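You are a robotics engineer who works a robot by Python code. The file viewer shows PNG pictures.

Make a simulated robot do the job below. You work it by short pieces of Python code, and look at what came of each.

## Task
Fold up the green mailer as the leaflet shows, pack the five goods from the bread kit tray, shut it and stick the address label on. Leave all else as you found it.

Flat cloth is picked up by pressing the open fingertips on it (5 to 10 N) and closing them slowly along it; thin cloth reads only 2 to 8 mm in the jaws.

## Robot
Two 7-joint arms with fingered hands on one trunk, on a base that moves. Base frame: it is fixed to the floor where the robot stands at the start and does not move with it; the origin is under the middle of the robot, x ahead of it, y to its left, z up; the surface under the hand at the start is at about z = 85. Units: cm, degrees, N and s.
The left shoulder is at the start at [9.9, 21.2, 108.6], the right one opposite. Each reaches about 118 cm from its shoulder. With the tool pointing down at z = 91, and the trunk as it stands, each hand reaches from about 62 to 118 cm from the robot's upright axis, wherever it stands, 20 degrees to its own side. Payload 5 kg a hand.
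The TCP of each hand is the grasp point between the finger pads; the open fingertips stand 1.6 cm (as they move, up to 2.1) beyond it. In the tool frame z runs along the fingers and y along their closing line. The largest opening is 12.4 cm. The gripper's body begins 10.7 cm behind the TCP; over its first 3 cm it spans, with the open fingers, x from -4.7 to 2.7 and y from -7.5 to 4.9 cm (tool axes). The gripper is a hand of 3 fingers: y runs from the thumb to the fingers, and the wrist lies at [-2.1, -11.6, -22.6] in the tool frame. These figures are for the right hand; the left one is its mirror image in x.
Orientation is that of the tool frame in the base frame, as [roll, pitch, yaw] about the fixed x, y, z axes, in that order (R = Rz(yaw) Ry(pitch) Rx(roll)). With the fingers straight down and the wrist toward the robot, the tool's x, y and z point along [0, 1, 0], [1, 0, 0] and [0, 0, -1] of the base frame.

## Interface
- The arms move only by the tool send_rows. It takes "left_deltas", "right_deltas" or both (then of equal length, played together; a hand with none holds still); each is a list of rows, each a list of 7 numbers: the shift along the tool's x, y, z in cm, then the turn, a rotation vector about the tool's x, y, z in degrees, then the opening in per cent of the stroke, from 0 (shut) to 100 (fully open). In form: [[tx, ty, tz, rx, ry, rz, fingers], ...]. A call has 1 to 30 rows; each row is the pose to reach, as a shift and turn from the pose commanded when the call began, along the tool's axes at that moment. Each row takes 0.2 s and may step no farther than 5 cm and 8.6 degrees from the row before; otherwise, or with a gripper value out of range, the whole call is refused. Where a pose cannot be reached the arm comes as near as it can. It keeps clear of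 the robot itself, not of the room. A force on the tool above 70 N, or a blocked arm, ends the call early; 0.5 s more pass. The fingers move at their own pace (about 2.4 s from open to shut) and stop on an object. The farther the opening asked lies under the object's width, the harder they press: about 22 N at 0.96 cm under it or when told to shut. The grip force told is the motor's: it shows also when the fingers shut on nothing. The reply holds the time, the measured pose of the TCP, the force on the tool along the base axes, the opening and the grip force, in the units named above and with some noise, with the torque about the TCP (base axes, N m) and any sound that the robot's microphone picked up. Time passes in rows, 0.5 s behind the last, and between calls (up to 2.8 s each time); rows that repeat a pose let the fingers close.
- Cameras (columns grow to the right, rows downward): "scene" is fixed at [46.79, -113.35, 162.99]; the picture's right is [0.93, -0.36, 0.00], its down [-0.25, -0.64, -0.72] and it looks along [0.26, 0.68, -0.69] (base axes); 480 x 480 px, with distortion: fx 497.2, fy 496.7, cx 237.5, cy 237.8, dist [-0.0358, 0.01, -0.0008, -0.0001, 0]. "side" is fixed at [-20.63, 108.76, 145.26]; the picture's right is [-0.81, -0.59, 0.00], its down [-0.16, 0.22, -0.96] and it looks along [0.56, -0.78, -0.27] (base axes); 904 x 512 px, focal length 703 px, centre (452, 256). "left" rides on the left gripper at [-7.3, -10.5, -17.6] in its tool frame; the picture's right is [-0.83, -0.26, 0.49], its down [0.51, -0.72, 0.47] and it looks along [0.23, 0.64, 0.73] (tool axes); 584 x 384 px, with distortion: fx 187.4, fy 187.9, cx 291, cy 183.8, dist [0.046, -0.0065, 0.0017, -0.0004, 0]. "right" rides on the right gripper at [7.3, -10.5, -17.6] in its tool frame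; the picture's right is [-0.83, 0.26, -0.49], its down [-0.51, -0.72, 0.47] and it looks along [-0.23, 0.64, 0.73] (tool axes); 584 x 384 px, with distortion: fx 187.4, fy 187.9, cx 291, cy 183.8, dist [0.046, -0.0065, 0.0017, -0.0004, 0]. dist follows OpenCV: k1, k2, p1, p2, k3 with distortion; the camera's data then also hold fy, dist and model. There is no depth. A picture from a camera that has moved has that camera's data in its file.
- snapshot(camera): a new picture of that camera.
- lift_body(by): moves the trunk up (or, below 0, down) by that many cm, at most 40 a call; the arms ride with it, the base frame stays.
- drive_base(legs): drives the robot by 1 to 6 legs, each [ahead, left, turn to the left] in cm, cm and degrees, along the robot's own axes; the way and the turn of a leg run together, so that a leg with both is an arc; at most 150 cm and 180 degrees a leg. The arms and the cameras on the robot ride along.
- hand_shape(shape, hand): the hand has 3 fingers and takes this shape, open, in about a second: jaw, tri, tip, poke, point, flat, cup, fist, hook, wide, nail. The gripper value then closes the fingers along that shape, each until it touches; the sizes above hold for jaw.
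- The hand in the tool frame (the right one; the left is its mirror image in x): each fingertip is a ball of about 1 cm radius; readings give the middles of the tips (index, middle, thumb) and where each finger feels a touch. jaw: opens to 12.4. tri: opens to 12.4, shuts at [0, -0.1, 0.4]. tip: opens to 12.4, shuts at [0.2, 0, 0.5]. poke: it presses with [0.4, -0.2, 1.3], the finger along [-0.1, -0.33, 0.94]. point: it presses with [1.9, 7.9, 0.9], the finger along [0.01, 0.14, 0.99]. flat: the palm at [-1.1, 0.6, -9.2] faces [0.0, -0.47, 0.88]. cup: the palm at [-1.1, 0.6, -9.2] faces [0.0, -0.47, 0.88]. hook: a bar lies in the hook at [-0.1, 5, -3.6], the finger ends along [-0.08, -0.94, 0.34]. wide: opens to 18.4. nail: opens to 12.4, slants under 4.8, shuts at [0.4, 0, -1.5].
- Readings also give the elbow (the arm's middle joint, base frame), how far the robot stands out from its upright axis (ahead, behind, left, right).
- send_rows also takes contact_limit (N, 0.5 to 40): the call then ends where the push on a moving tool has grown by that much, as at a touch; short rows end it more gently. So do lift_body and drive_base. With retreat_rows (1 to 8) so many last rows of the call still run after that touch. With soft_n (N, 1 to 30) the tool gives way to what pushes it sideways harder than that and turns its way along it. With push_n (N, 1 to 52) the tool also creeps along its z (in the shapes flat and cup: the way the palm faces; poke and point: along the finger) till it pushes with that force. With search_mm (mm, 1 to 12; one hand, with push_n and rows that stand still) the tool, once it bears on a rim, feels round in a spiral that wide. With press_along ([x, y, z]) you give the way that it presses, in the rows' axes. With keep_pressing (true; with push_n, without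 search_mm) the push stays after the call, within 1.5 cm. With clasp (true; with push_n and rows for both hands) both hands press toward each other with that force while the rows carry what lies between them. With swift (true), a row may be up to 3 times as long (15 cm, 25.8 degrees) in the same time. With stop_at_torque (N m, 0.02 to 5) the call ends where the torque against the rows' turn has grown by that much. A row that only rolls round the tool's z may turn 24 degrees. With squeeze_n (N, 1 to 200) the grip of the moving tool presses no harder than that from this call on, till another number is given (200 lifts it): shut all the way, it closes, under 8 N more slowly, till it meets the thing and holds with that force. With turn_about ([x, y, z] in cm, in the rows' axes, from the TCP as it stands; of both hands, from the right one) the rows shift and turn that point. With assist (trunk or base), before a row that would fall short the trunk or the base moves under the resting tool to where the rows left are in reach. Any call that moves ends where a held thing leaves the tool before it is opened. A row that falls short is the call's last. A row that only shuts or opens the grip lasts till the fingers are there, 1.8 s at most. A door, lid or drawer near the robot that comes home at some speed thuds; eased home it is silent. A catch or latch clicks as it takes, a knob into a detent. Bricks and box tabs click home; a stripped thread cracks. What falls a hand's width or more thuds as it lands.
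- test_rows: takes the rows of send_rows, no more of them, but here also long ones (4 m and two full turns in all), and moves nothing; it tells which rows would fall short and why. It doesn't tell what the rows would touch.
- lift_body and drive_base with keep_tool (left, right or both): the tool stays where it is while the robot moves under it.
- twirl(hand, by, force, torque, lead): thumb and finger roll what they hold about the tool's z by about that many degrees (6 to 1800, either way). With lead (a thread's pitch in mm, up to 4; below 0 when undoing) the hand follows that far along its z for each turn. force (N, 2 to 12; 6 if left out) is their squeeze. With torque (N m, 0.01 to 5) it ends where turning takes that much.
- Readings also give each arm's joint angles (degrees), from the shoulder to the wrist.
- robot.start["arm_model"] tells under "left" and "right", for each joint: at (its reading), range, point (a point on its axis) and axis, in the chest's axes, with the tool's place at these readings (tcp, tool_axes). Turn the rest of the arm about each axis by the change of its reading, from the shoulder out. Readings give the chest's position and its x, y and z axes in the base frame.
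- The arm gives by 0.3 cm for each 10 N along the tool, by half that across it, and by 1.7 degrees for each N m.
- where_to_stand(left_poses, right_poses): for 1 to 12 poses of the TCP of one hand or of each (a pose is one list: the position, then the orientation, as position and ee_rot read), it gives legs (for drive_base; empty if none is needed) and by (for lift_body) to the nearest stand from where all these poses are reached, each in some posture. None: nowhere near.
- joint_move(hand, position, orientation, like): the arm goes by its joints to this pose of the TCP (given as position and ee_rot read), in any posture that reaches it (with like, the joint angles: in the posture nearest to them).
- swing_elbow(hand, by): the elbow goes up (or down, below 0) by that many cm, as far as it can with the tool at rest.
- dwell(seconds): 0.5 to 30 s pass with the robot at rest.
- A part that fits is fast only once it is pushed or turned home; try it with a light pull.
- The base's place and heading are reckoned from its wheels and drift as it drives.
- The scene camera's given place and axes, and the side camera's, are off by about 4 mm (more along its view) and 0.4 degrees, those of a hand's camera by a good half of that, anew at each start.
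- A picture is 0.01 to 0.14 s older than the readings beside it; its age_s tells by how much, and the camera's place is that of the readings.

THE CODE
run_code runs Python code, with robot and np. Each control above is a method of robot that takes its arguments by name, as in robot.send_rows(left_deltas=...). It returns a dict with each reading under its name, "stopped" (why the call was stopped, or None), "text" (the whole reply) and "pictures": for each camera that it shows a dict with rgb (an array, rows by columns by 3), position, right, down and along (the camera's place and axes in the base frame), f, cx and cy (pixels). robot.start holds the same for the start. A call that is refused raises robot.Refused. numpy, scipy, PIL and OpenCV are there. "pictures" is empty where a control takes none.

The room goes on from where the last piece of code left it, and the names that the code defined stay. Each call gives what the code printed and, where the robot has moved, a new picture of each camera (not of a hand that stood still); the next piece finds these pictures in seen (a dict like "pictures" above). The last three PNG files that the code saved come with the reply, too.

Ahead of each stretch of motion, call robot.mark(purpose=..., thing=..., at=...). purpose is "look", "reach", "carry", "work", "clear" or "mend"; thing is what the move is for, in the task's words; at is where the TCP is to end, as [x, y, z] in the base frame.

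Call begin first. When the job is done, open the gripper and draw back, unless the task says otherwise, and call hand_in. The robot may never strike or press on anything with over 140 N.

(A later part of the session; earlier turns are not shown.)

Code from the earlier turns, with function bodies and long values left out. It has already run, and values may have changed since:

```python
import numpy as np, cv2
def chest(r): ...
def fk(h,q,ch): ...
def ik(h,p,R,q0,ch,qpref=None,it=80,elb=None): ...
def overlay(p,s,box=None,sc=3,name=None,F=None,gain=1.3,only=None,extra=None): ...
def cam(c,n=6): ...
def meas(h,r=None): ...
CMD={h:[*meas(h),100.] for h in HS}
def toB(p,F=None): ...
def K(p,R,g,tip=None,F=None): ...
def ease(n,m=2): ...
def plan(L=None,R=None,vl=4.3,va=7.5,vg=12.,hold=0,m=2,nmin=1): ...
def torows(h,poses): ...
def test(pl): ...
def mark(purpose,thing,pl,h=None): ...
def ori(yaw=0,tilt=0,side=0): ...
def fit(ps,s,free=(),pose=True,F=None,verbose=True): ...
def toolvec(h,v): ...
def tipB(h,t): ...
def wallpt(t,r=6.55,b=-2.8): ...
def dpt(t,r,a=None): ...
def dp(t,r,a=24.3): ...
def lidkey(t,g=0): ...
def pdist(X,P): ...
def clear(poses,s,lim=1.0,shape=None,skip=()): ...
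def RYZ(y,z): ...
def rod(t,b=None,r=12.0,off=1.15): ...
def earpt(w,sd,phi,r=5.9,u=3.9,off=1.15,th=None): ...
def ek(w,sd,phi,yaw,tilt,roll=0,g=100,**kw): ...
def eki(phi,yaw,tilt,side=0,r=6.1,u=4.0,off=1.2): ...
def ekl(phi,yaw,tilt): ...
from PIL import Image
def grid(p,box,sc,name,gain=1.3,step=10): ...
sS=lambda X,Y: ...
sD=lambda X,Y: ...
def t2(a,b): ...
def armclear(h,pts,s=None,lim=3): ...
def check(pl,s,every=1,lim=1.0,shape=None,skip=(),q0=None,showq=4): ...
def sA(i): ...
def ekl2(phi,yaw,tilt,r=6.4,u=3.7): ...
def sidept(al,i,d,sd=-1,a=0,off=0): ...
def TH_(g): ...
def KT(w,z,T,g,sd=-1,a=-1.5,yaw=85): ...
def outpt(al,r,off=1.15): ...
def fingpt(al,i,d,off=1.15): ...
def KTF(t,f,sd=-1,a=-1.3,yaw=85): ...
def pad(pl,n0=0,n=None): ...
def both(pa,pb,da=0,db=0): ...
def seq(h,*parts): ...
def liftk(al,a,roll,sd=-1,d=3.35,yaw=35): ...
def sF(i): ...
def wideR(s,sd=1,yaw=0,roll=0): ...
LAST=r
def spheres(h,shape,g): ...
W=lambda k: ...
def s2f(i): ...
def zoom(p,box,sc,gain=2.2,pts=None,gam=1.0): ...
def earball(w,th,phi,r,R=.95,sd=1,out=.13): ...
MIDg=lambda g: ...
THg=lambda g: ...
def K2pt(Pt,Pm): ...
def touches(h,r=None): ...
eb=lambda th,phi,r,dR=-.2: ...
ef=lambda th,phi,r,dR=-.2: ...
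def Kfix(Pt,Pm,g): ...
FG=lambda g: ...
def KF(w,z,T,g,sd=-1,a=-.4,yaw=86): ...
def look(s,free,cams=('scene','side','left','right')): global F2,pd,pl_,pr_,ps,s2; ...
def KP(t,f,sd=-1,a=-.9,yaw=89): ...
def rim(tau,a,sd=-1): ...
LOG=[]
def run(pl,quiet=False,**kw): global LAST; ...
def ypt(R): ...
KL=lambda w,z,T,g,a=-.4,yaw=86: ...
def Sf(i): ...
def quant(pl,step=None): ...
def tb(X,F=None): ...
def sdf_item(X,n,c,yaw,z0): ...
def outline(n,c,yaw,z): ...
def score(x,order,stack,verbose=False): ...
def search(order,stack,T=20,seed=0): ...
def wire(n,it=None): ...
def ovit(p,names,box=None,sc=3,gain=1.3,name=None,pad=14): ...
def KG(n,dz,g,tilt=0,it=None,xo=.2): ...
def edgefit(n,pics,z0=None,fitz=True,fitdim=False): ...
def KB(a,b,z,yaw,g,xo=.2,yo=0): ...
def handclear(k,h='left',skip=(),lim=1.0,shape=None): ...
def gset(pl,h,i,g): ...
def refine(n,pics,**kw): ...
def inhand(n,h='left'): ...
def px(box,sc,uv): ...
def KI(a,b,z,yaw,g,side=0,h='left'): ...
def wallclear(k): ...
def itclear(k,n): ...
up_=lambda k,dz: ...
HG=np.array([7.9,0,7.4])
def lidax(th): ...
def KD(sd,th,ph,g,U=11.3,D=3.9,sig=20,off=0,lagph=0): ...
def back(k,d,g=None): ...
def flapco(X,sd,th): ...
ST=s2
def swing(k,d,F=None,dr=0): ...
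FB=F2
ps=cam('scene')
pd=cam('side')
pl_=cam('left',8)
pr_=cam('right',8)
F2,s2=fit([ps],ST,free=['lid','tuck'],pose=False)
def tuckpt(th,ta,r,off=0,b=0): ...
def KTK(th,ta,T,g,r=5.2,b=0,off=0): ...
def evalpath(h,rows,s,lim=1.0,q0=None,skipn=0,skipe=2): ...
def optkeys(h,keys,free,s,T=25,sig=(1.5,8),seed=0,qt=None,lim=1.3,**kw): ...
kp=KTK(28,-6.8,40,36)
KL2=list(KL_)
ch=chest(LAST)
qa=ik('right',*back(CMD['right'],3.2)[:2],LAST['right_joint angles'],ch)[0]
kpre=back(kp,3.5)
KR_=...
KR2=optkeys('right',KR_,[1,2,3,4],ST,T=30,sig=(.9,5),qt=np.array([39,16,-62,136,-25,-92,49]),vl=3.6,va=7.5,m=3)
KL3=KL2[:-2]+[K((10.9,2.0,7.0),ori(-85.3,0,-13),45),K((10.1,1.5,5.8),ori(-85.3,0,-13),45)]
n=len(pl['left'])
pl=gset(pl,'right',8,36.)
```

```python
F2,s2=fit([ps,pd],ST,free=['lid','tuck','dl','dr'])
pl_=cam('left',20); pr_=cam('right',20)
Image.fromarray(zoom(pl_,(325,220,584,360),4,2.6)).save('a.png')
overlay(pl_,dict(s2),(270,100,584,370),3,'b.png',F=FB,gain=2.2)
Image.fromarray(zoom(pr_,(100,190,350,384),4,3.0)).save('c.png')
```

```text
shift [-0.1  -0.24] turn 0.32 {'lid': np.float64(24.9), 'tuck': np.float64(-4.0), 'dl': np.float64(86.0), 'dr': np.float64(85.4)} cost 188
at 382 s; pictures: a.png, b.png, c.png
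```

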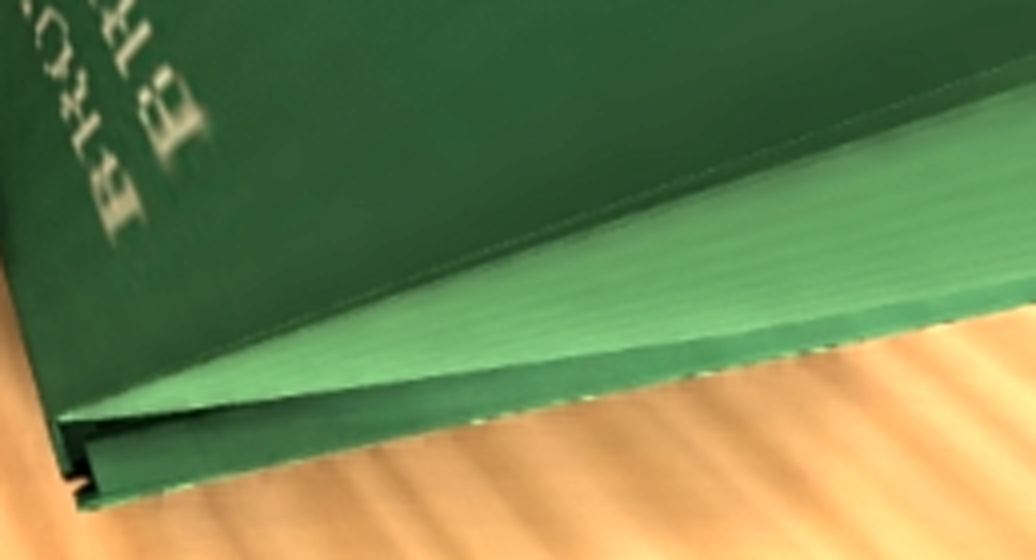

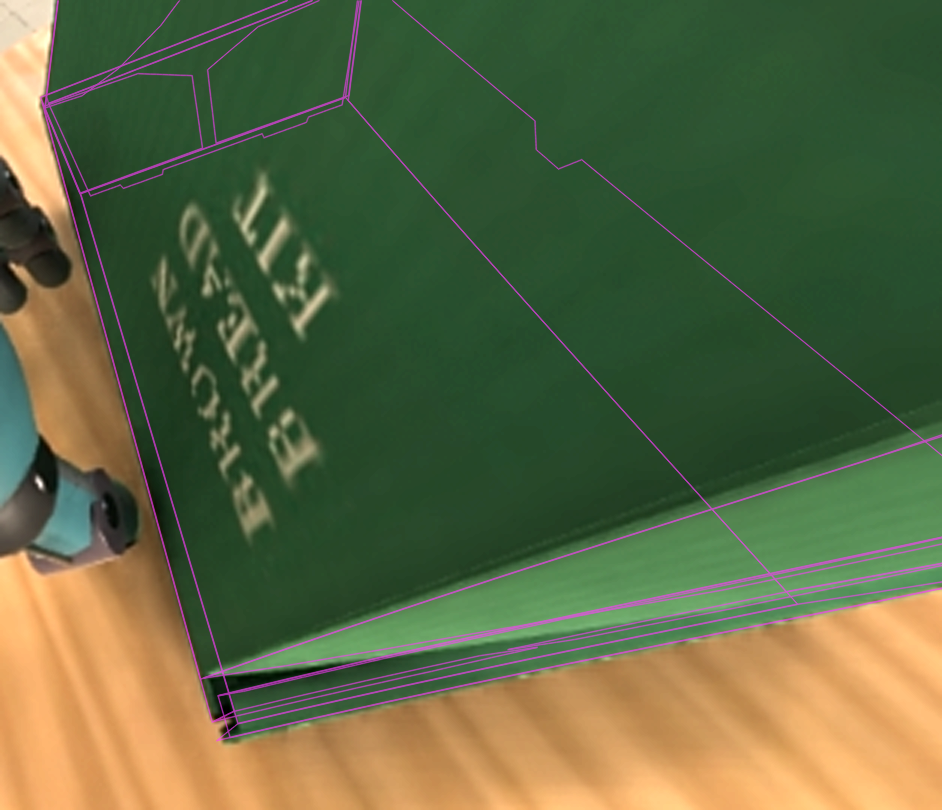

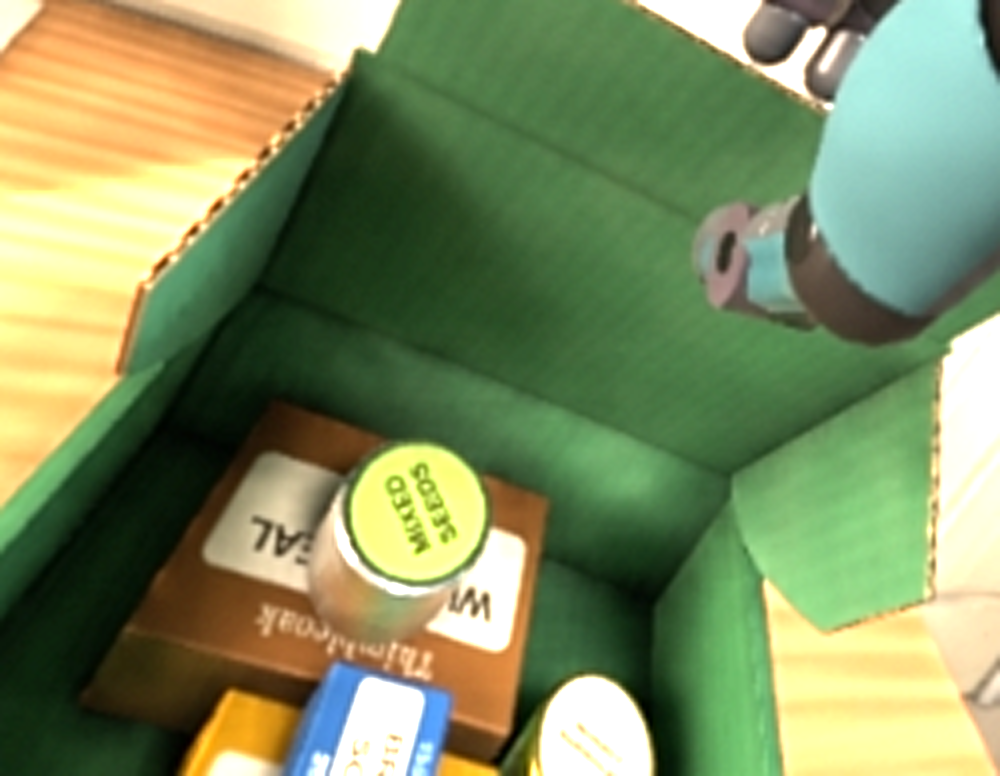

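```python
kb=K((9.45,1.5,5.85),ori(-85.3,0,-13),45)
pl=plan(L=[kb],vl=.25,m=1); n=len(pl['left']); pl['right']=[(*CMD['right'][:2],0.)]*n
pl={h:v+[v[-1]]*2 for h,v in pl.items()}
mark('work','tuck flap: pinch; left hand backs the box',pl,'right'); r=run(pl,squeeze_n=8); touches('left'); touches('right')
```

```text
t 383.9 stopped: None
left tcp [9.45 1.51 5.6 ] lag [-0.    0.01 -0.25] 0.2 F [ 0.2 -0.1 -0.1] w 7.92 gf 0.2 elb [-15.  45.  30.] q [58, 46, -61, 92, 95, -66, -39]
   tips [[-0.77, 5.08, 0.46], [1.58, 5.14, 0.56], [0.03, -5.21, 0.28]] box [[9.0, -3.62, 5.31], [11.27, -3.5, 4.68], [8.99, 6.7, 5.34]]
right tcp [-1.36  0.09 26.2 ] lag [-0.05 -0.11 -0.08] 0.1 F [ 0.8 -0.3 -0.4] w 0.92 gf 0.1 elb [-32. -40.  15.] q [43, 20, -68, 136, -28, -91, 58]
   tips [[0.91, 1.19, 0.53], [-1.51, 1.42, 0.57], [0.05, -1.63, 0.42]] box [[-0.11, 1.0, 26.56], [0.09, -1.42, 26.67], [-2.34, 0.15, 24.83]]
   >> left_mean force: [-0.16, -0.2, -0.06]
   >> right_mean force: [0.5, -0.39, 0.24]
   >> right_touch: [[0.97, 0.31, 0.34], -, -]
   >> left joints allow a turn about the tool's z of: [140.0, -80.0]
   >> right joints allow a turn about the tool's z of: [90.0, -330.0]
meanF [-0.02 -0.26 -0.06]
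idx ball [-0.11  1.   26.56] touch-ball [-0.8   0.06 -0.42]
meanF [ 0.63 -0.05  0.24]
at 384 s; pictures: scene, right, left, side
```

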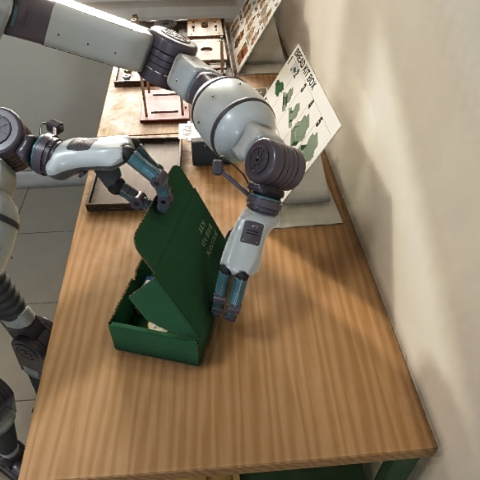

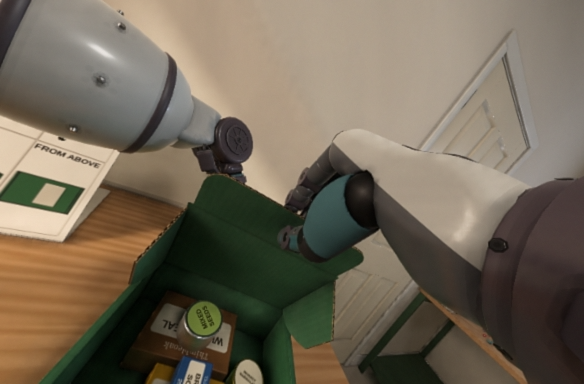

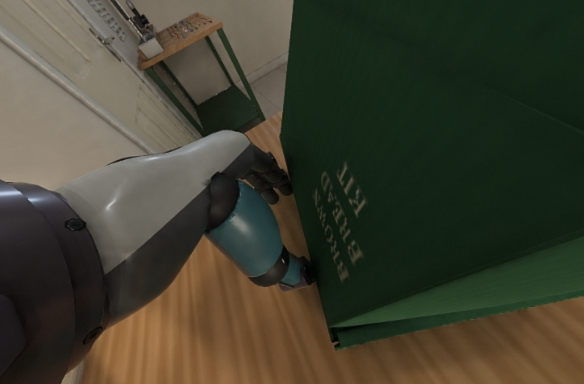

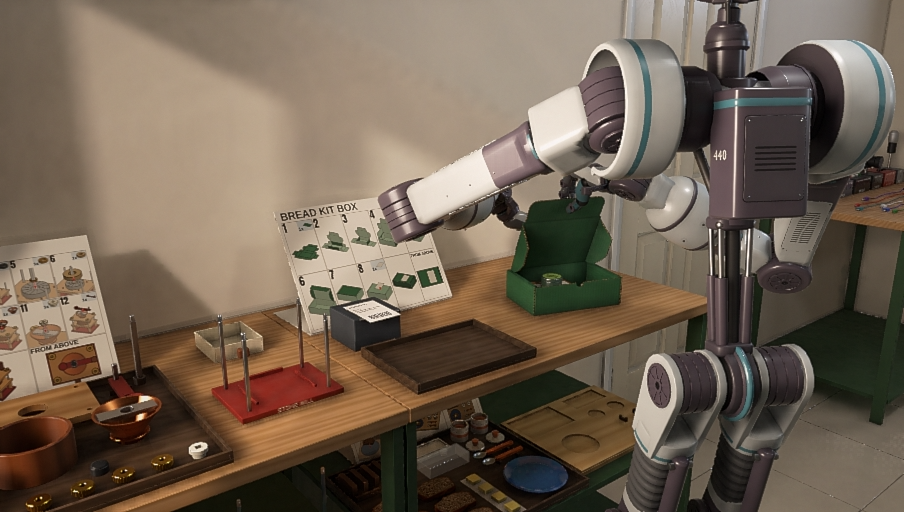

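```python
N=15; uu=ease(N,2)[0]
TT_=[(28+6*x**.6,-6.8+82.8*x,40+48*np.sin(np.pi/2*x)) for x in uu]
pl={'right':[KTK(a,b,c,0) for a,b,c in TT_]}
q=check(pl,lambda i:dict(ST,lid=TT_[i][0],tuck=TT_[i][1]),3,1.2,showq=3,skip=('goods','tuck'))
t=robot.test_rows(right_deltas=torows('right',pl['right']))['text']; print(t)
if t.startswith('every row'):
    mark('work','tuck flap: fold in',pl); r=run(pl); touches('left'); touches('right')
    ST.update(lid=34,tuck=76); ps=cam('scene'); pd=cam('side'); pr_=cam('right',8)
    F2,s2=fit([ps,pd],ST,free=['lid','tuck'])
    overlay(ps,s2,(50,170,290,380),4,'a.png',F=F2,gain=1.5); overlay(pr_,s2,None,2,'c.png',F=F2,gain=1.6)
```

```text
0  r[-1.7  0.2 26.1] g0  q[42, 20, -70, 136, -31, -90, 58] elb[-33. -41.  15.] | 
3  r[-3.7  0.2 24.9] g0  q[38, 25, -78, 135, -53, -81, 68] elb[-37. -43.  14.] | 
6  r[-5.2  0.2 23.2] g0  q[35, 27, -83, 128, -76, -76, 82] elb[-40. -45.  13.] | 
9  r[-6.   0.2 21.2] g0  q[35, 28, -87, 121, -91, -78, 93] elb[-41. -45.  13.] | 
12  r[-6.1  0.2 19.2] g0  q[35, 27, -88, 115, -98, -80, 98] elb[-41. -45.  13.] | 
14  r[-6.   0.2 18.6] g0 r.arm0/table:2.6 q[35, 27, -88, 114, -99, -80, 99] elb[-41. -44.  13.] | 
every row is in reach
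right fingertips at the last pose, as now bent (base frame): [[54.3, -45.4, 104.9], [53.0, -47.5, 104.6], [53.7, -46.1, 102.4]]
t 387.8 stopped: None
left tcp [9.67 1.64 5.7 ] lag [ 0.22  0.14 -0.15] 0.3 F [ 5.9 -1.1 -0.7] w 7.76 gf 2.0 elb [-15.  45.  30.] q [58, 46, -61, 92, 95, -66, -38]
   tips [[-0.63, 4.86, 0.48], [1.54, 4.86, 0.53], [0.23, -4.66, 0.37]] box [[9.37, -3.26, 5.36], [11.46, -3.08, 4.82], [9.41, 6.3, 5.3]]
right tcp [-6.71  0.13 18.88] lag [-0.72 -0.07  0.28] 0.6 F [-10.3   0.5   9. ] w 0.42 gf 7.6 elb [-41. -45.  13.] q [34, 28, -88, 115, -100, -80, 99]
   tips [[0.82, 1.24, 0.57], [-1.6, 1.12, 0.5], [0.08, -0.77, 0.22]] box [[-6.11, 0.95, 20.1], [-6.17, -1.47, 19.99], [-6.51, 0.21, 18.1]]
   >> left_touch: [[-1.49, 4.88, 0.63], -, [-0.75, -4.8, 0.42]]
   >> right_touch: [[0.8, 0.57, 0.13], [-1.58, 0.53, 0.17], [0.03, -0.03, 0.52]]
   >> right joints allow a turn about the tool's z of: [110.0, -240.0]
idx ball [ 9.37 -3.26  5.36] touch-ball [-0.87 -0.1   0.05]
th ball [9.41 6.3  5.3 ] touch-ball [-0.97  0.06  0.17]
meanF None
idx ball [-6.11  0.95 20.1 ] touch-ball [-0.46 -0.02 -0.66]
mid ball [-6.17 -1.47 19.99] touch-ball [-0.35  0.02 -0.58]
th ball [-6.51  0.21 18.1 ] touch-ball [ 0.32 -0.05  0.73]
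meanF None
shift [ 0.08 -0.25] turn 0.05 {'lid': np.float64(45.4), 'tuck': np.float64(27.1)} cost 147
at 388 s; pictures: scene, right, side, a.png, c.png
```

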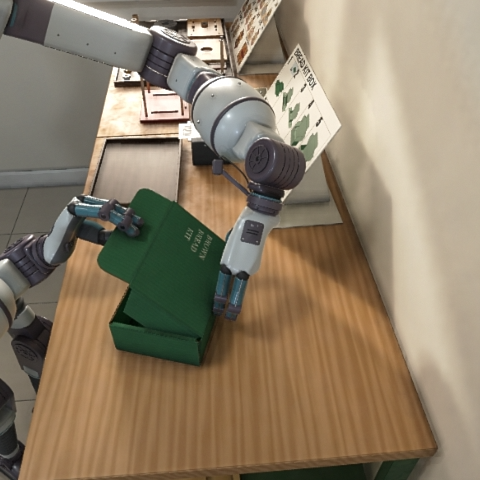

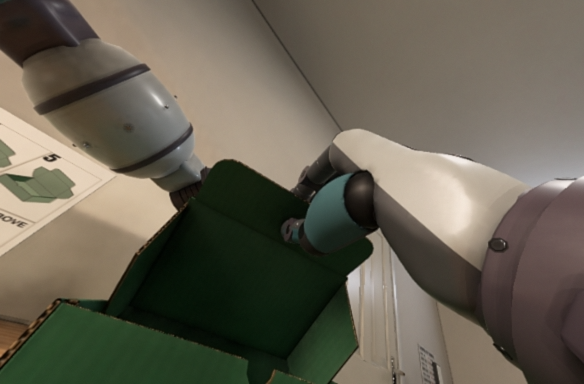

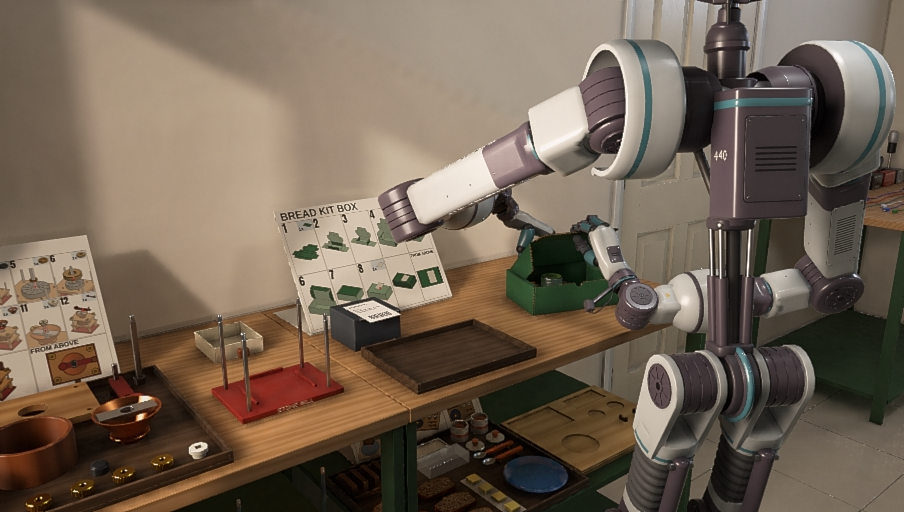

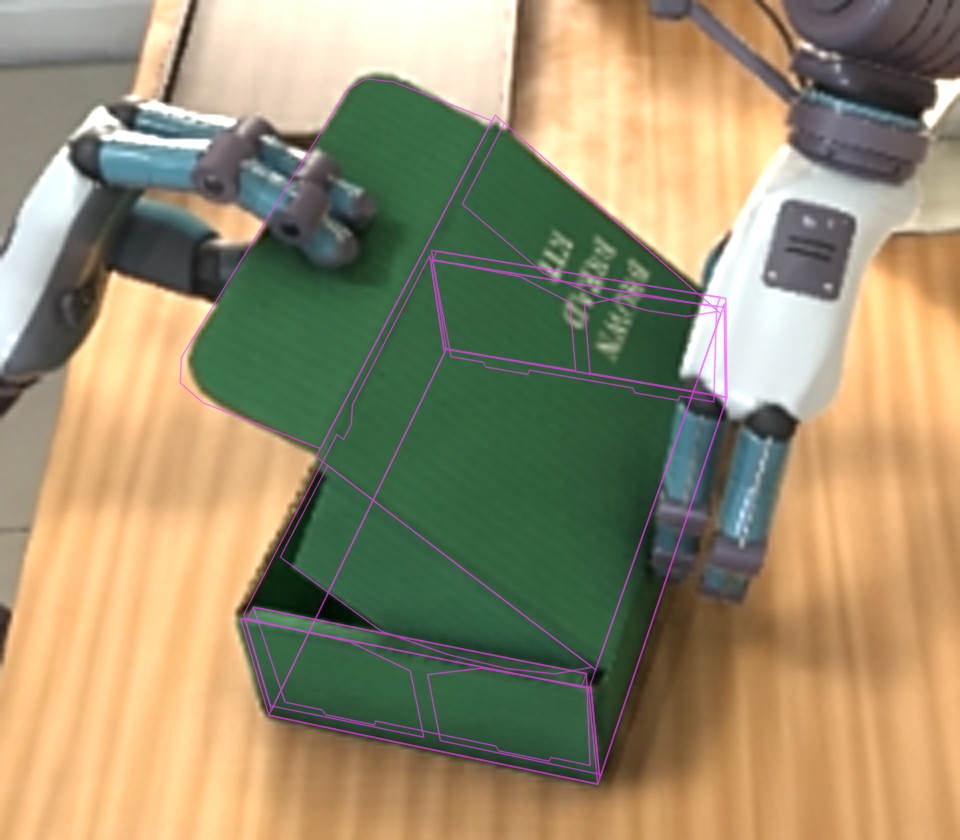

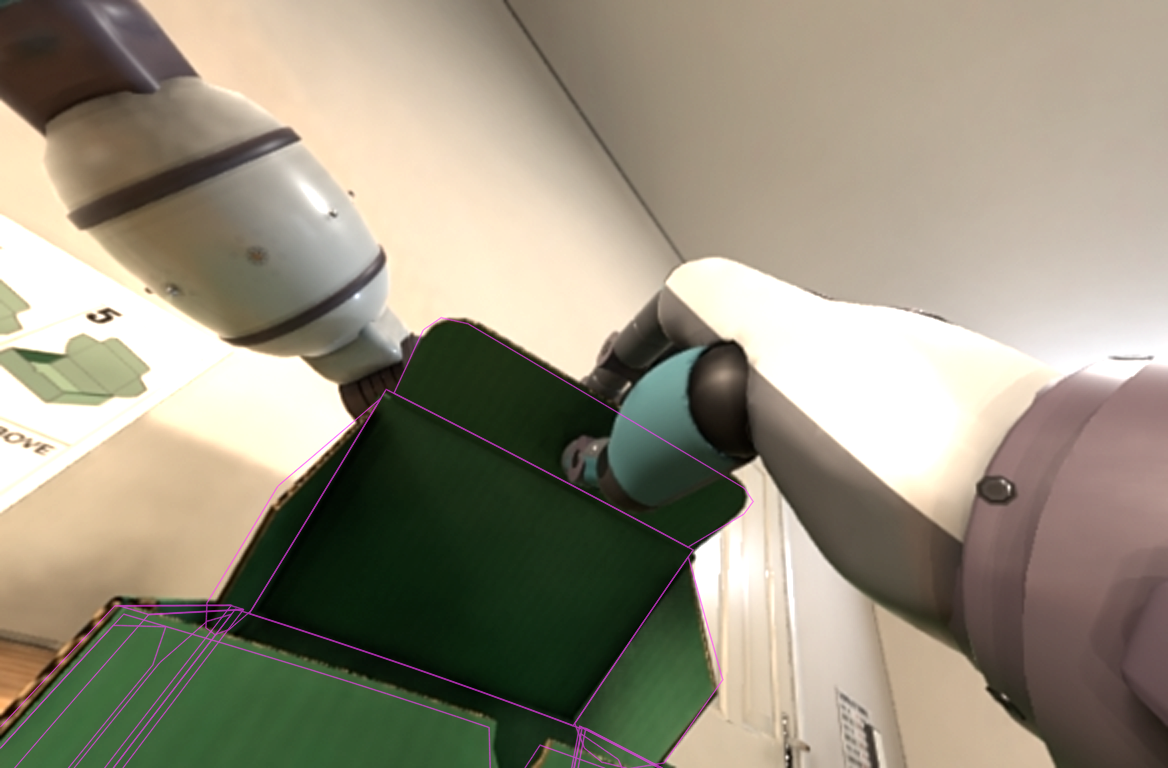

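```python
p0,R0,_=CMD['right']; print(toB(p0), toB(meas('right')[0]))
N=10; uu=ease(N,2)[0]; x0=tuckpt(46,28,3.6)
rows=[(p0,R0,0.)]+[(p0+FB['R']@(tuckpt(46-7*x,28+44*x,3.6)-x0+np.array([.3,0,-.1])*x),R0,0.) for x in uu]
pl={'right':rows+[rows[-1]]}
mark('work','tuck flap: fold in',pl); r=run(pl,squeeze_n=17); touches('left'); touches('right')
ST.update(lid=41,tuck=60); ps=cam('scene'); pd=cam('side'); pr_=cam('right',8)
F2,s2=fit([ps,pd],ST,free=['lid','tuck'])
overlay(ps,s2,(50,170,290,380),4,'a.png',F=F2,gain=1.5); overlay(pr_,s2,None,2,'c.png',F=F2,gain=1.6)
```

```text
[-5.99074877  0.2        18.60251184] [-6.70872263  0.12842998 18.88      ]
t 390.3 stopped: None
left tcp [9.75 1.66 5.76] lag [ 0.3   0.16 -0.09] 0.6 F [15.4 -0.7  0.9] w 7.9 gf 0.8 elb [-15.  45.  30.] q [58, 45, -61, 91, 95, -66, -38]
   tips [[-0.46, 5.01, 0.44], [1.65, 5.08, 0.49], [0.61, -4.81, 0.33]] box [[9.66, -3.38, 5.42], [11.71, -3.26, 4.9], [9.83, 6.5, 5.32]]
right tcp [-5.35  0.16 18.16] lag [-1.14 -0.04  0.67] 1.4 F [-20.8  -1.5  19.9] w 0.34 gf 17.0 elb [-40. -44.  13.] q [35, 27, -89, 112, -100, -81, 101]
   tips [[0.88, 1.71, 0.59], [-1.55, 1.55, 0.8], [0.02, -0.01, -0.02]] box [[-4.74, 1.04, 19.87], [-4.52, -1.39, 19.7], [-5.37, 0.18, 18.15]]
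   >> left_touch: [[-1.52, 5.45, -1.23], -, [-0.48, -4.97, -0.31]]
   >> right_touch: [[0.96, 1.08, 0.34], [-1.56, 1.08, 0.57], [0.03, 0.79, 0.28]]
   >> right joints allow a turn about the tool's z of: [110.0, -250.0]
idx ball [ 9.66 -3.38  5.42] touch-ball [-0.62 -0.5   1.86]
th ball [9.83 6.5  5.32] touch-ball [-0.93  0.07  0.87]
meanF None
idx ball [-4.74  1.04 19.87] touch-ball [-0.26  0.08 -0.63]
mid ball [-4.52 -1.39 19.7 ] touch-ball [-0.23 -0.01 -0.47]
th ball [-5.37  0.18 18.15] touch-ball [0.31 0.01 0.8 ]
meanF None
shift [ 0.5  -0.06] turn -1.59 {'lid': np.float64(44.6), 'tuck': np.float64(34.8)} cost 309
at 390 s; pictures: scene, right, side, a.png, c.png
```

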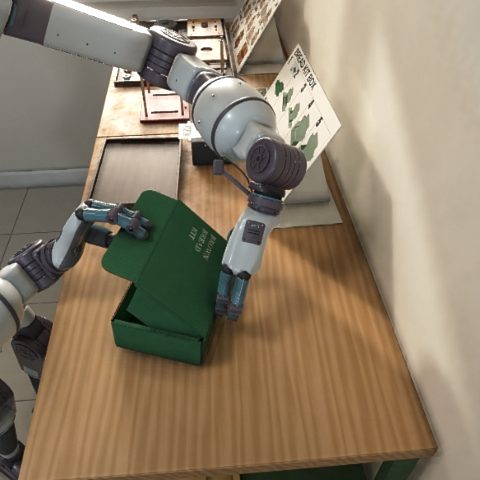

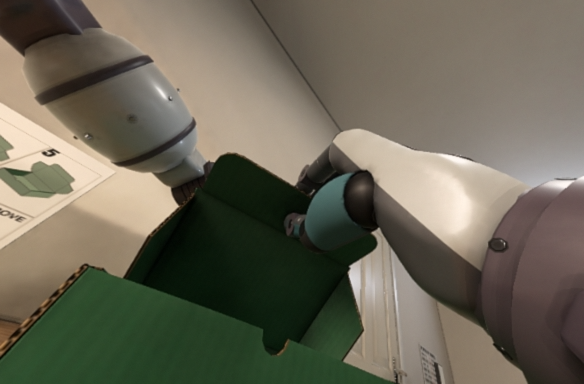

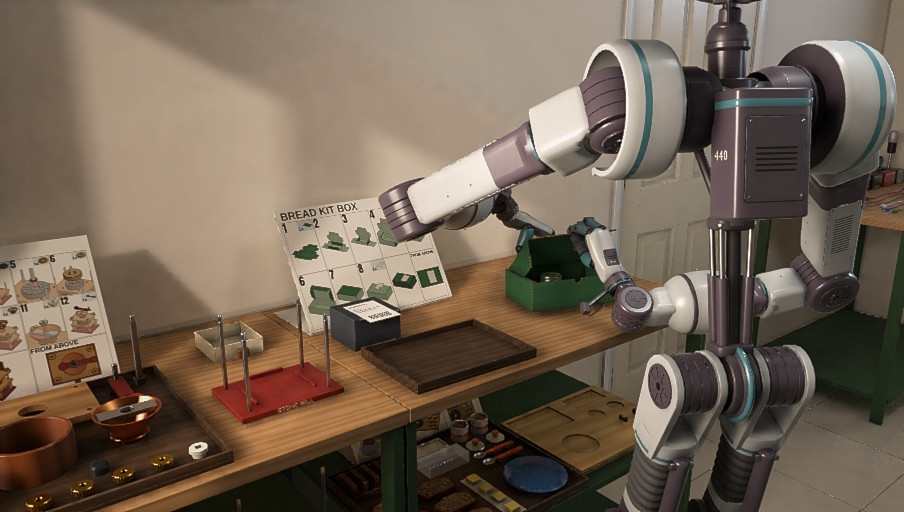

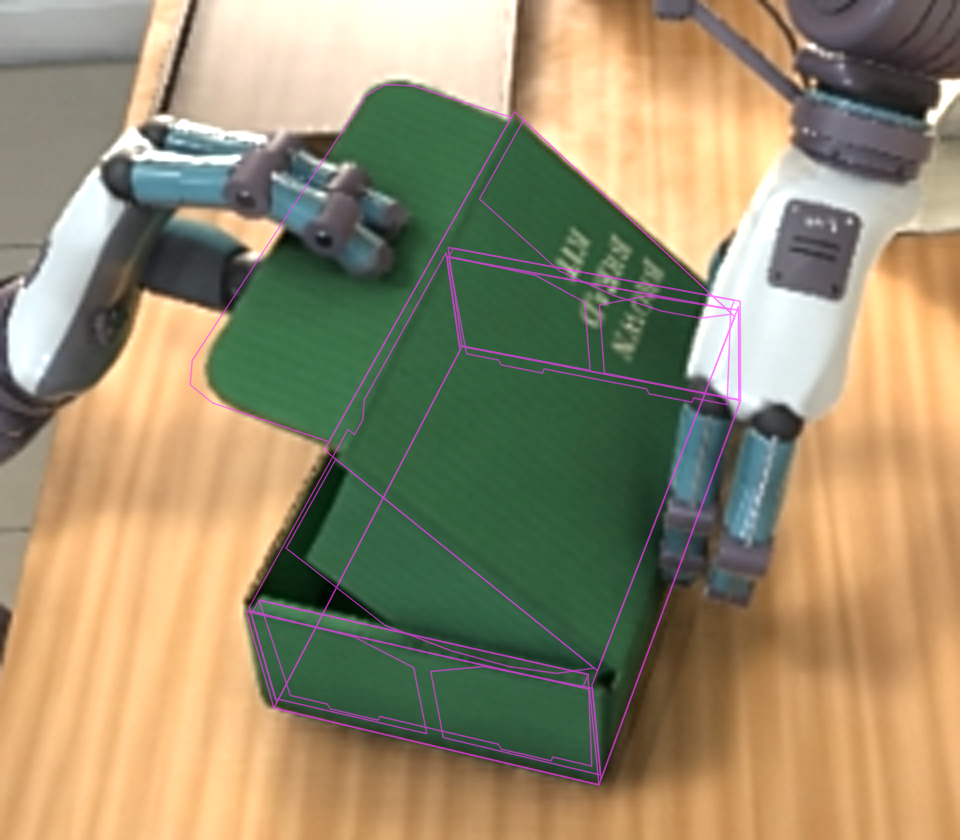

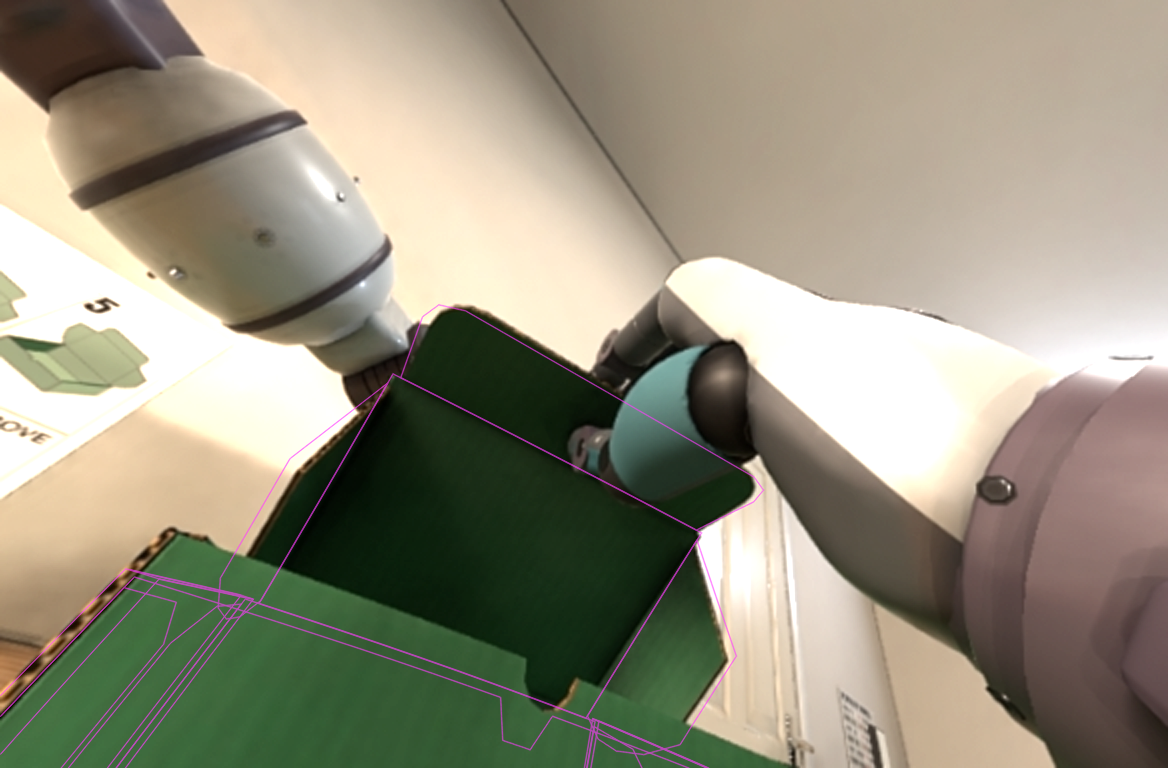

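```python
def sh(k,da=0,dz=0,db=0): return (k[0]+FB['R']@[da,db,dz],k[1],k[2])
k1=sh(KTK(42,13,82,0,r=2.8),.15); k2=sh(KTK(37,12,72,13,r=5.3),.15)
pa=plan(R=[k1],vl=.8,va=3); mark('mend','tuck flap: grip nearer its edge',{'right':[k2]}); r=run(pa,quiet=True); print(r['stopped'],FB['R'].T@r['right_wrist_force'],FB['R'].T@r['left_wrist_force'])
p,R,_=CMD['right']; r=run({'right':[(p,R,13.)]},quiet=True); print(r['right_width'],FB['R'].T@r['right_wrist_force'])
pb=plan(R=[k2],vl=.9,va=3,vg=100); r=run(pb); touches('right')
ST.update(lid=35,tuck=12); ps=cam('scene'); pd=cam('side'); pr_=cam('right',8)
F2,s2=fit([ps,pd],ST,free=['lid','tuck'])
overlay(ps,s2,(50,150,290,380),4,'a.png',F=F2,gain=1.5); overlay(pr_,s2,None,2,'c.png',F=F2,gain=1.6)
```

```text
None [0.71760744 1.08399242 0.2       ] [0.08302516 0.05573889 0.2       ]
1.71 [1.08165972 0.00349904 0.8       ]
t 395.7 stopped: None
left tcp [9.55 1.59 5.64] lag [ 0.1   0.09 -0.21] 0.3 F [0.4 0.4 1.6] w 8.13 gf 0.0 elb [-15.  45.  30.] q [58, 46, -61, 92, 95, -66, -38]
   tips [[-0.81, 5.03, 0.52], [1.65, 5.08, 0.49], [0.04, -5.2, 0.27]] box [[9.06, -3.5, 5.29], [11.46, -3.35, 4.76], [9.1, 6.77, 5.39]]
right tcp [-5.55  0.04 23.49] lag [-0.02 -0.16  0.  ] 0.3 F [ 0.1 -0.7  0.1] w 1.66 gf 0.0 elb [-41. -45.  13.] q [35, 28, -83, 129, -77, -76, 82]
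   tips [[0.98, 1.82, 0.46], [-1.46, 1.73, 0.37], [0.06, -1.87, 0.31]] box [[-4.56, 1.02, 25.08], [-4.67, -1.42, 25.02], [-5.83, 0.1, 21.61]]
   >> right joints allow a turn about the tool's z of: [110.0, -270.0]
meanF None
shift [-0.18 -0.23] turn 0.03 {'lid': np.float64(34.9), 'tuck': np.float64(2.2)} cost 177
at 396 s; pictures: scene, right, side, a.png, c.png
```

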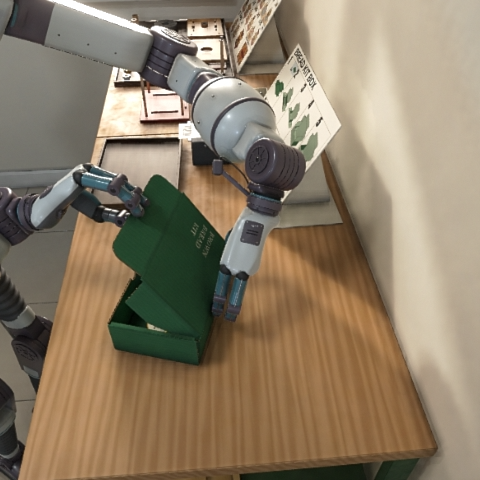

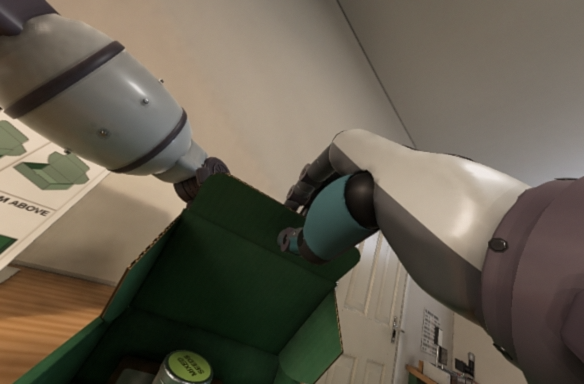

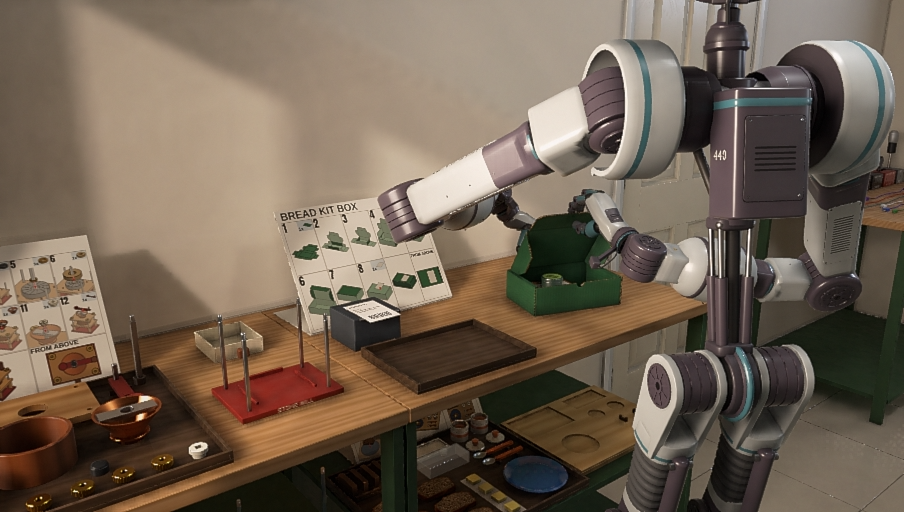

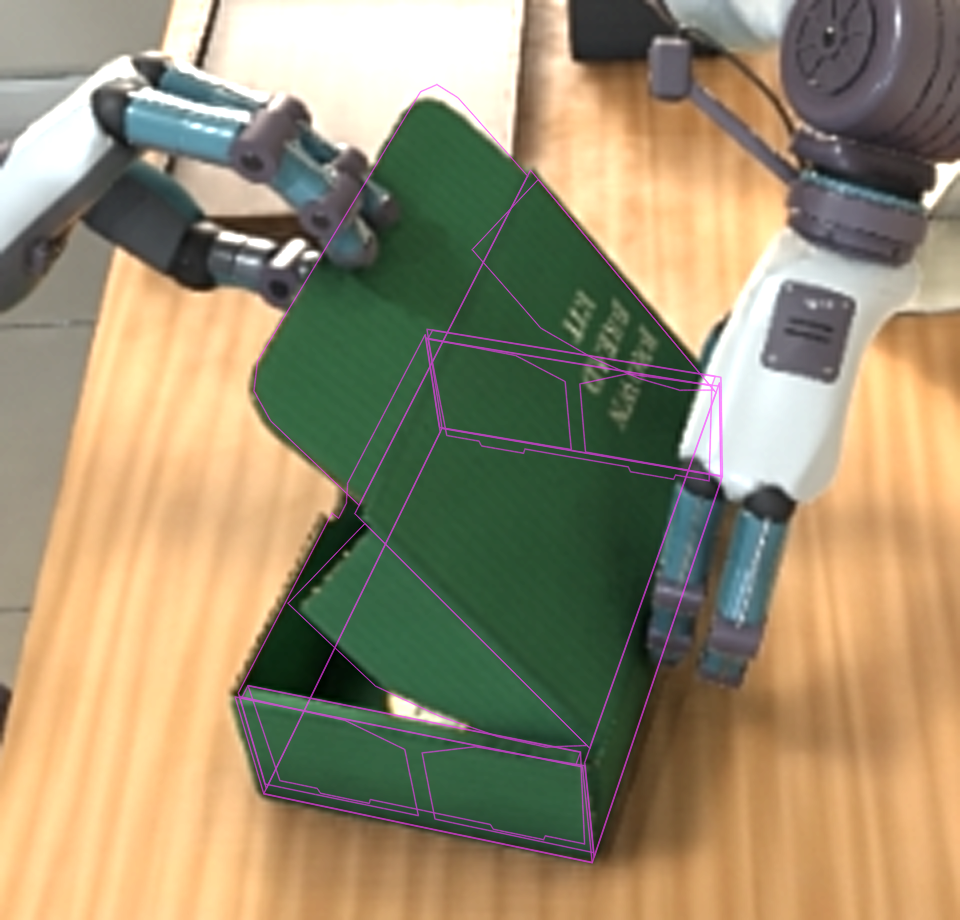

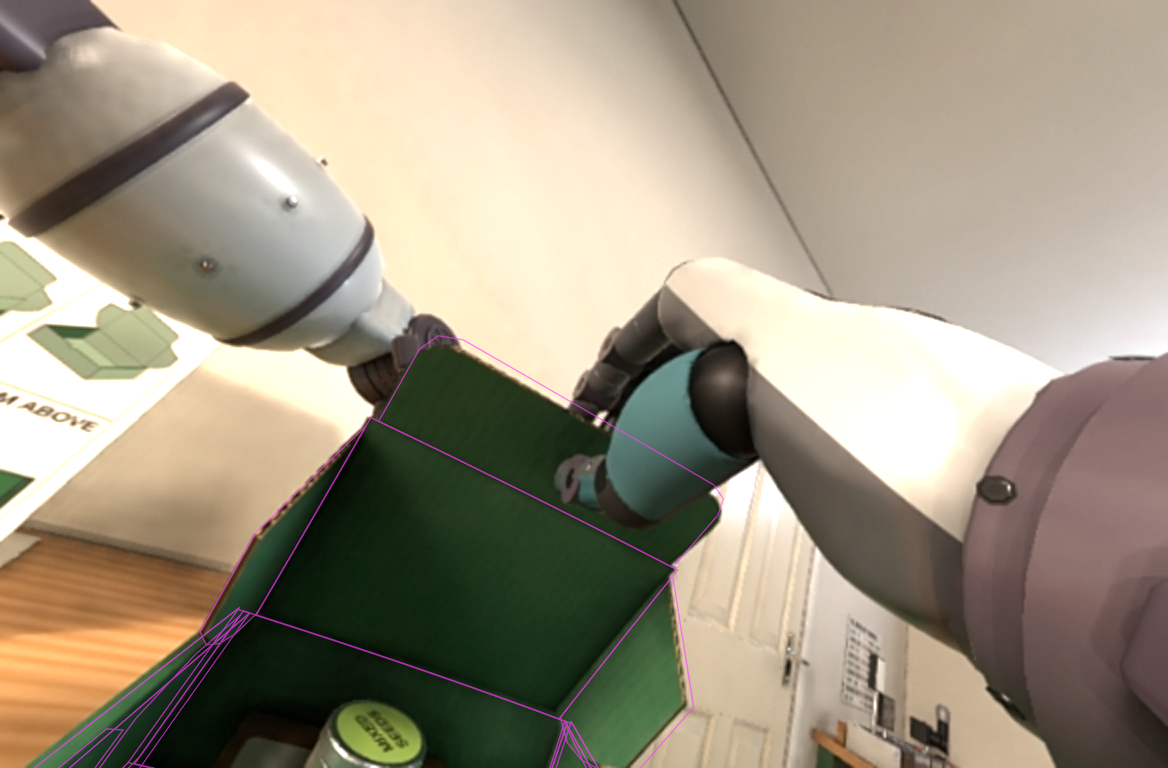

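```python
import re,json
def val(t,k): return np.array(json.loads(re.search(k+r': (\[.*?\])\n',t).group(1)))
for t in LOG[-7:]:
    c=re.search(r'clock: (\S+)',t).group(1); p=toB(val(t,'right_position')); F=FB['R'].T@val(t,'right_wrist_force'); M=FB['R'].T@val(t,'right_torque')*100
    out=f'{c} p{p.round(2)} F{F.round(1)} M{M.round(1)} '
    for nm,X in (('hinge',np.array([8.2,0,7.4])),('crease46',tuckpt(46,0,0)+[.35,0,0]),('crease44',tuckpt(44,0,0)+[.35,0,0])):
        out+=f' {nm}:{(M+np.cross(p-X,F))[1]:.1f}'
    m=re.search(r'right_mean force: (\[.*?\])',t); print(out, (FB['R'].T@json.loads(m.group(1))).round(1) if m else '')
```

```text
382.2 p[-1.39  0.1  26.19] F[-0.7 -0.6  0.2] M[ 0.3 -2.2  1. ]  hinge:-13.3 crease46:-8.1 crease44:-7.8 
383.9 p[-1.36  0.09 26.2 ] F[ 0.8 -0.3 -0.4] M[0. 0. 3.]  hinge:11.3 crease46:7.1 crease44:6.7 [ 0.6 -0.   0.2]
387.8 p[-6.71  0.13 18.88] F[-10.3   0.5   9. ] M[-2.5  5.5 -2. ]  hinge:20.9 crease46:32.4 crease44:39.7 
390.3 p[-5.35  0.16 18.16] F[-20.8  -1.5  19.9] M[ -7.9 -36.6  -3. ]  hinge:8.9 crease46:12.2 crease44:27.7 
392.5 p[-5.040e+00  1.000e-02  2.064e+01] F[0.7 1.1 0.2] M[-0.3 20.2  3. ]  hinge:32.4 crease46:22.5 crease44:22.3 
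394.0 p[-5.050e+00 -2.000e-02  2.064e+01] F[1.1 0.  0.8] M[0.5 2.8 7. ]  hinge:27.7 crease46:7.3 crease44:7.2 [ 1.   0.6 -0.2]
395.7 p[-5.55  0.04 23.49] F[ 0.1 -0.7  0.1] M[-3.1  2.8  1. ]  hinge:5.5 crease46:3.5 crease44:3.5
at 396 s; pictures: none, as the robot has not moved
```

```python
p,R,_=CMD['right']; mark('work','tuck flap: fold in',{'right':[KTK(34,72,88,0,r=5.3)]})
r=run({'right':[(p,R,0.)]},squeeze_n=20,quiet=True); print(r['right_width'],r['right_gripper_force'],FB['R'].T@r['right_wrist_force'],FB['R'].T@r['right_torque']); touches('right')
def radial(k,d):
    v=toB(k[0])-HG; v[1]=0; return (k[0]-FB['R']@(v/np.linalg.norm(v))*d,k[1],k[2])
N=12; uu=ease(N,2)[0]
rows=[radial(sh(KTK(37-3*x,12+60*x,72+16*np.sin(np.pi/2*min(1,x*1.6)),0,r=5.3),.15),1.0*x**.7) for x in uu]
if r['right_gripper_force']>12:
    r=run({'right':rows}); touches('left'); touches('right'); print(FB['R'].T@r['right_torque'])
ST.update(lid=35,tuck=68,dl=89,dr=89); ps=cam('scene'); pd=cam('side'); pr_=cam('right',8)
F2,s2=fit([ps,pd],ST,free=['lid','tuck'])
overlay(ps,s2,(50,170,290,380),4,'a.png',F=F2,gain=1.5); overlay(pr_,s2,None,2,'c.png',F=F2,gain=1.6)
```

```text
0.71 20.6 [ 1.41609304 -0.49465189 -0.2       ] [0.01364313 0.06938202 0.02      ]
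idx ball [-4.91  0.82 24.62] touch-ball [-0.41  0.03 -0.51]
mid ball [-4.84 -1.51 24.74] touch-ball [-0.6  -0.08 -0.52]
th ball [-5.73 -0.03 22.83] touch-ball [0.58 0.04 0.63]
meanF [0.5  0.03 0.2 ]
t 400.4 stopped: None
left tcp [9.61 1.6  5.68] lag [ 0.16  0.1  -0.17] 0.4 F [ 4.4 -0.2  0.2] w 8.62 gf 0.0 elb [-15.  45.  30.] q [58, 46, -61, 92, 95, -66, -38]
   tips [[-0.91, 5.1, 0.54], [1.65, 5.08, 0.49], [0.05, -5.23, 0.4]] box [[9.04, -3.57, 5.33], [11.53, -3.34, 4.81], [9.14, 6.81, 5.31]]
right tcp [-5.74  0.08 18.44] lag [-0.46 -0.12  0.16] 0.7 F [-5.6 -0.5  6.9] w 0.51 gf 19.9 elb [-41. -45.  13.] q [35, 27, -88, 114, -100, -80, 100]
   tips [[0.81, 1.28, 0.37], [-1.47, 1.32, 0.39], [-0.04, -0.67, 0.13]] box [[-5.34, 0.89, 19.71], [-5.31, -1.39, 19.75], [-5.62, 0.04, 17.77]]
   >> left_touch: [[-1.69, 5.02, 0.6], -, [-1.05, -5.28, 0.59]]
   >> right_touch: [[0.77, 0.72, 0.54], [-1.54, 0.59, 0.6], [0.03, 0.1, -0.02]]
   >> right joints allow a turn about the tool's z of: [110.0, -240.0]
idx ball [ 9.04 -3.57  5.33] touch-ball [-0.78  0.01  0.11]
th ball [9.14 6.81 5.31] touch-ball [-1.12 -0.04  0.06]
meanF None
idx ball [-5.34  0.89 19.71] touch-ball [ 0.16 -0.04 -0.56]
mid ball [-5.31 -1.39 19.75] touch-ball [ 0.19 -0.07 -0.74]
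th ball [-5.62  0.04 17.77] touch-ball [-0.13  0.07  0.77]
meanF None
[ 0.05608879 -0.19119113  0.04      ]
shift [-0.16 -0.19] turn 0.7 {'lid': np.float64(30.9), 'tuck': np.float64(75.5)} cost 143
at 400 s; pictures: scene, right, left, side, a.png, c.png
```

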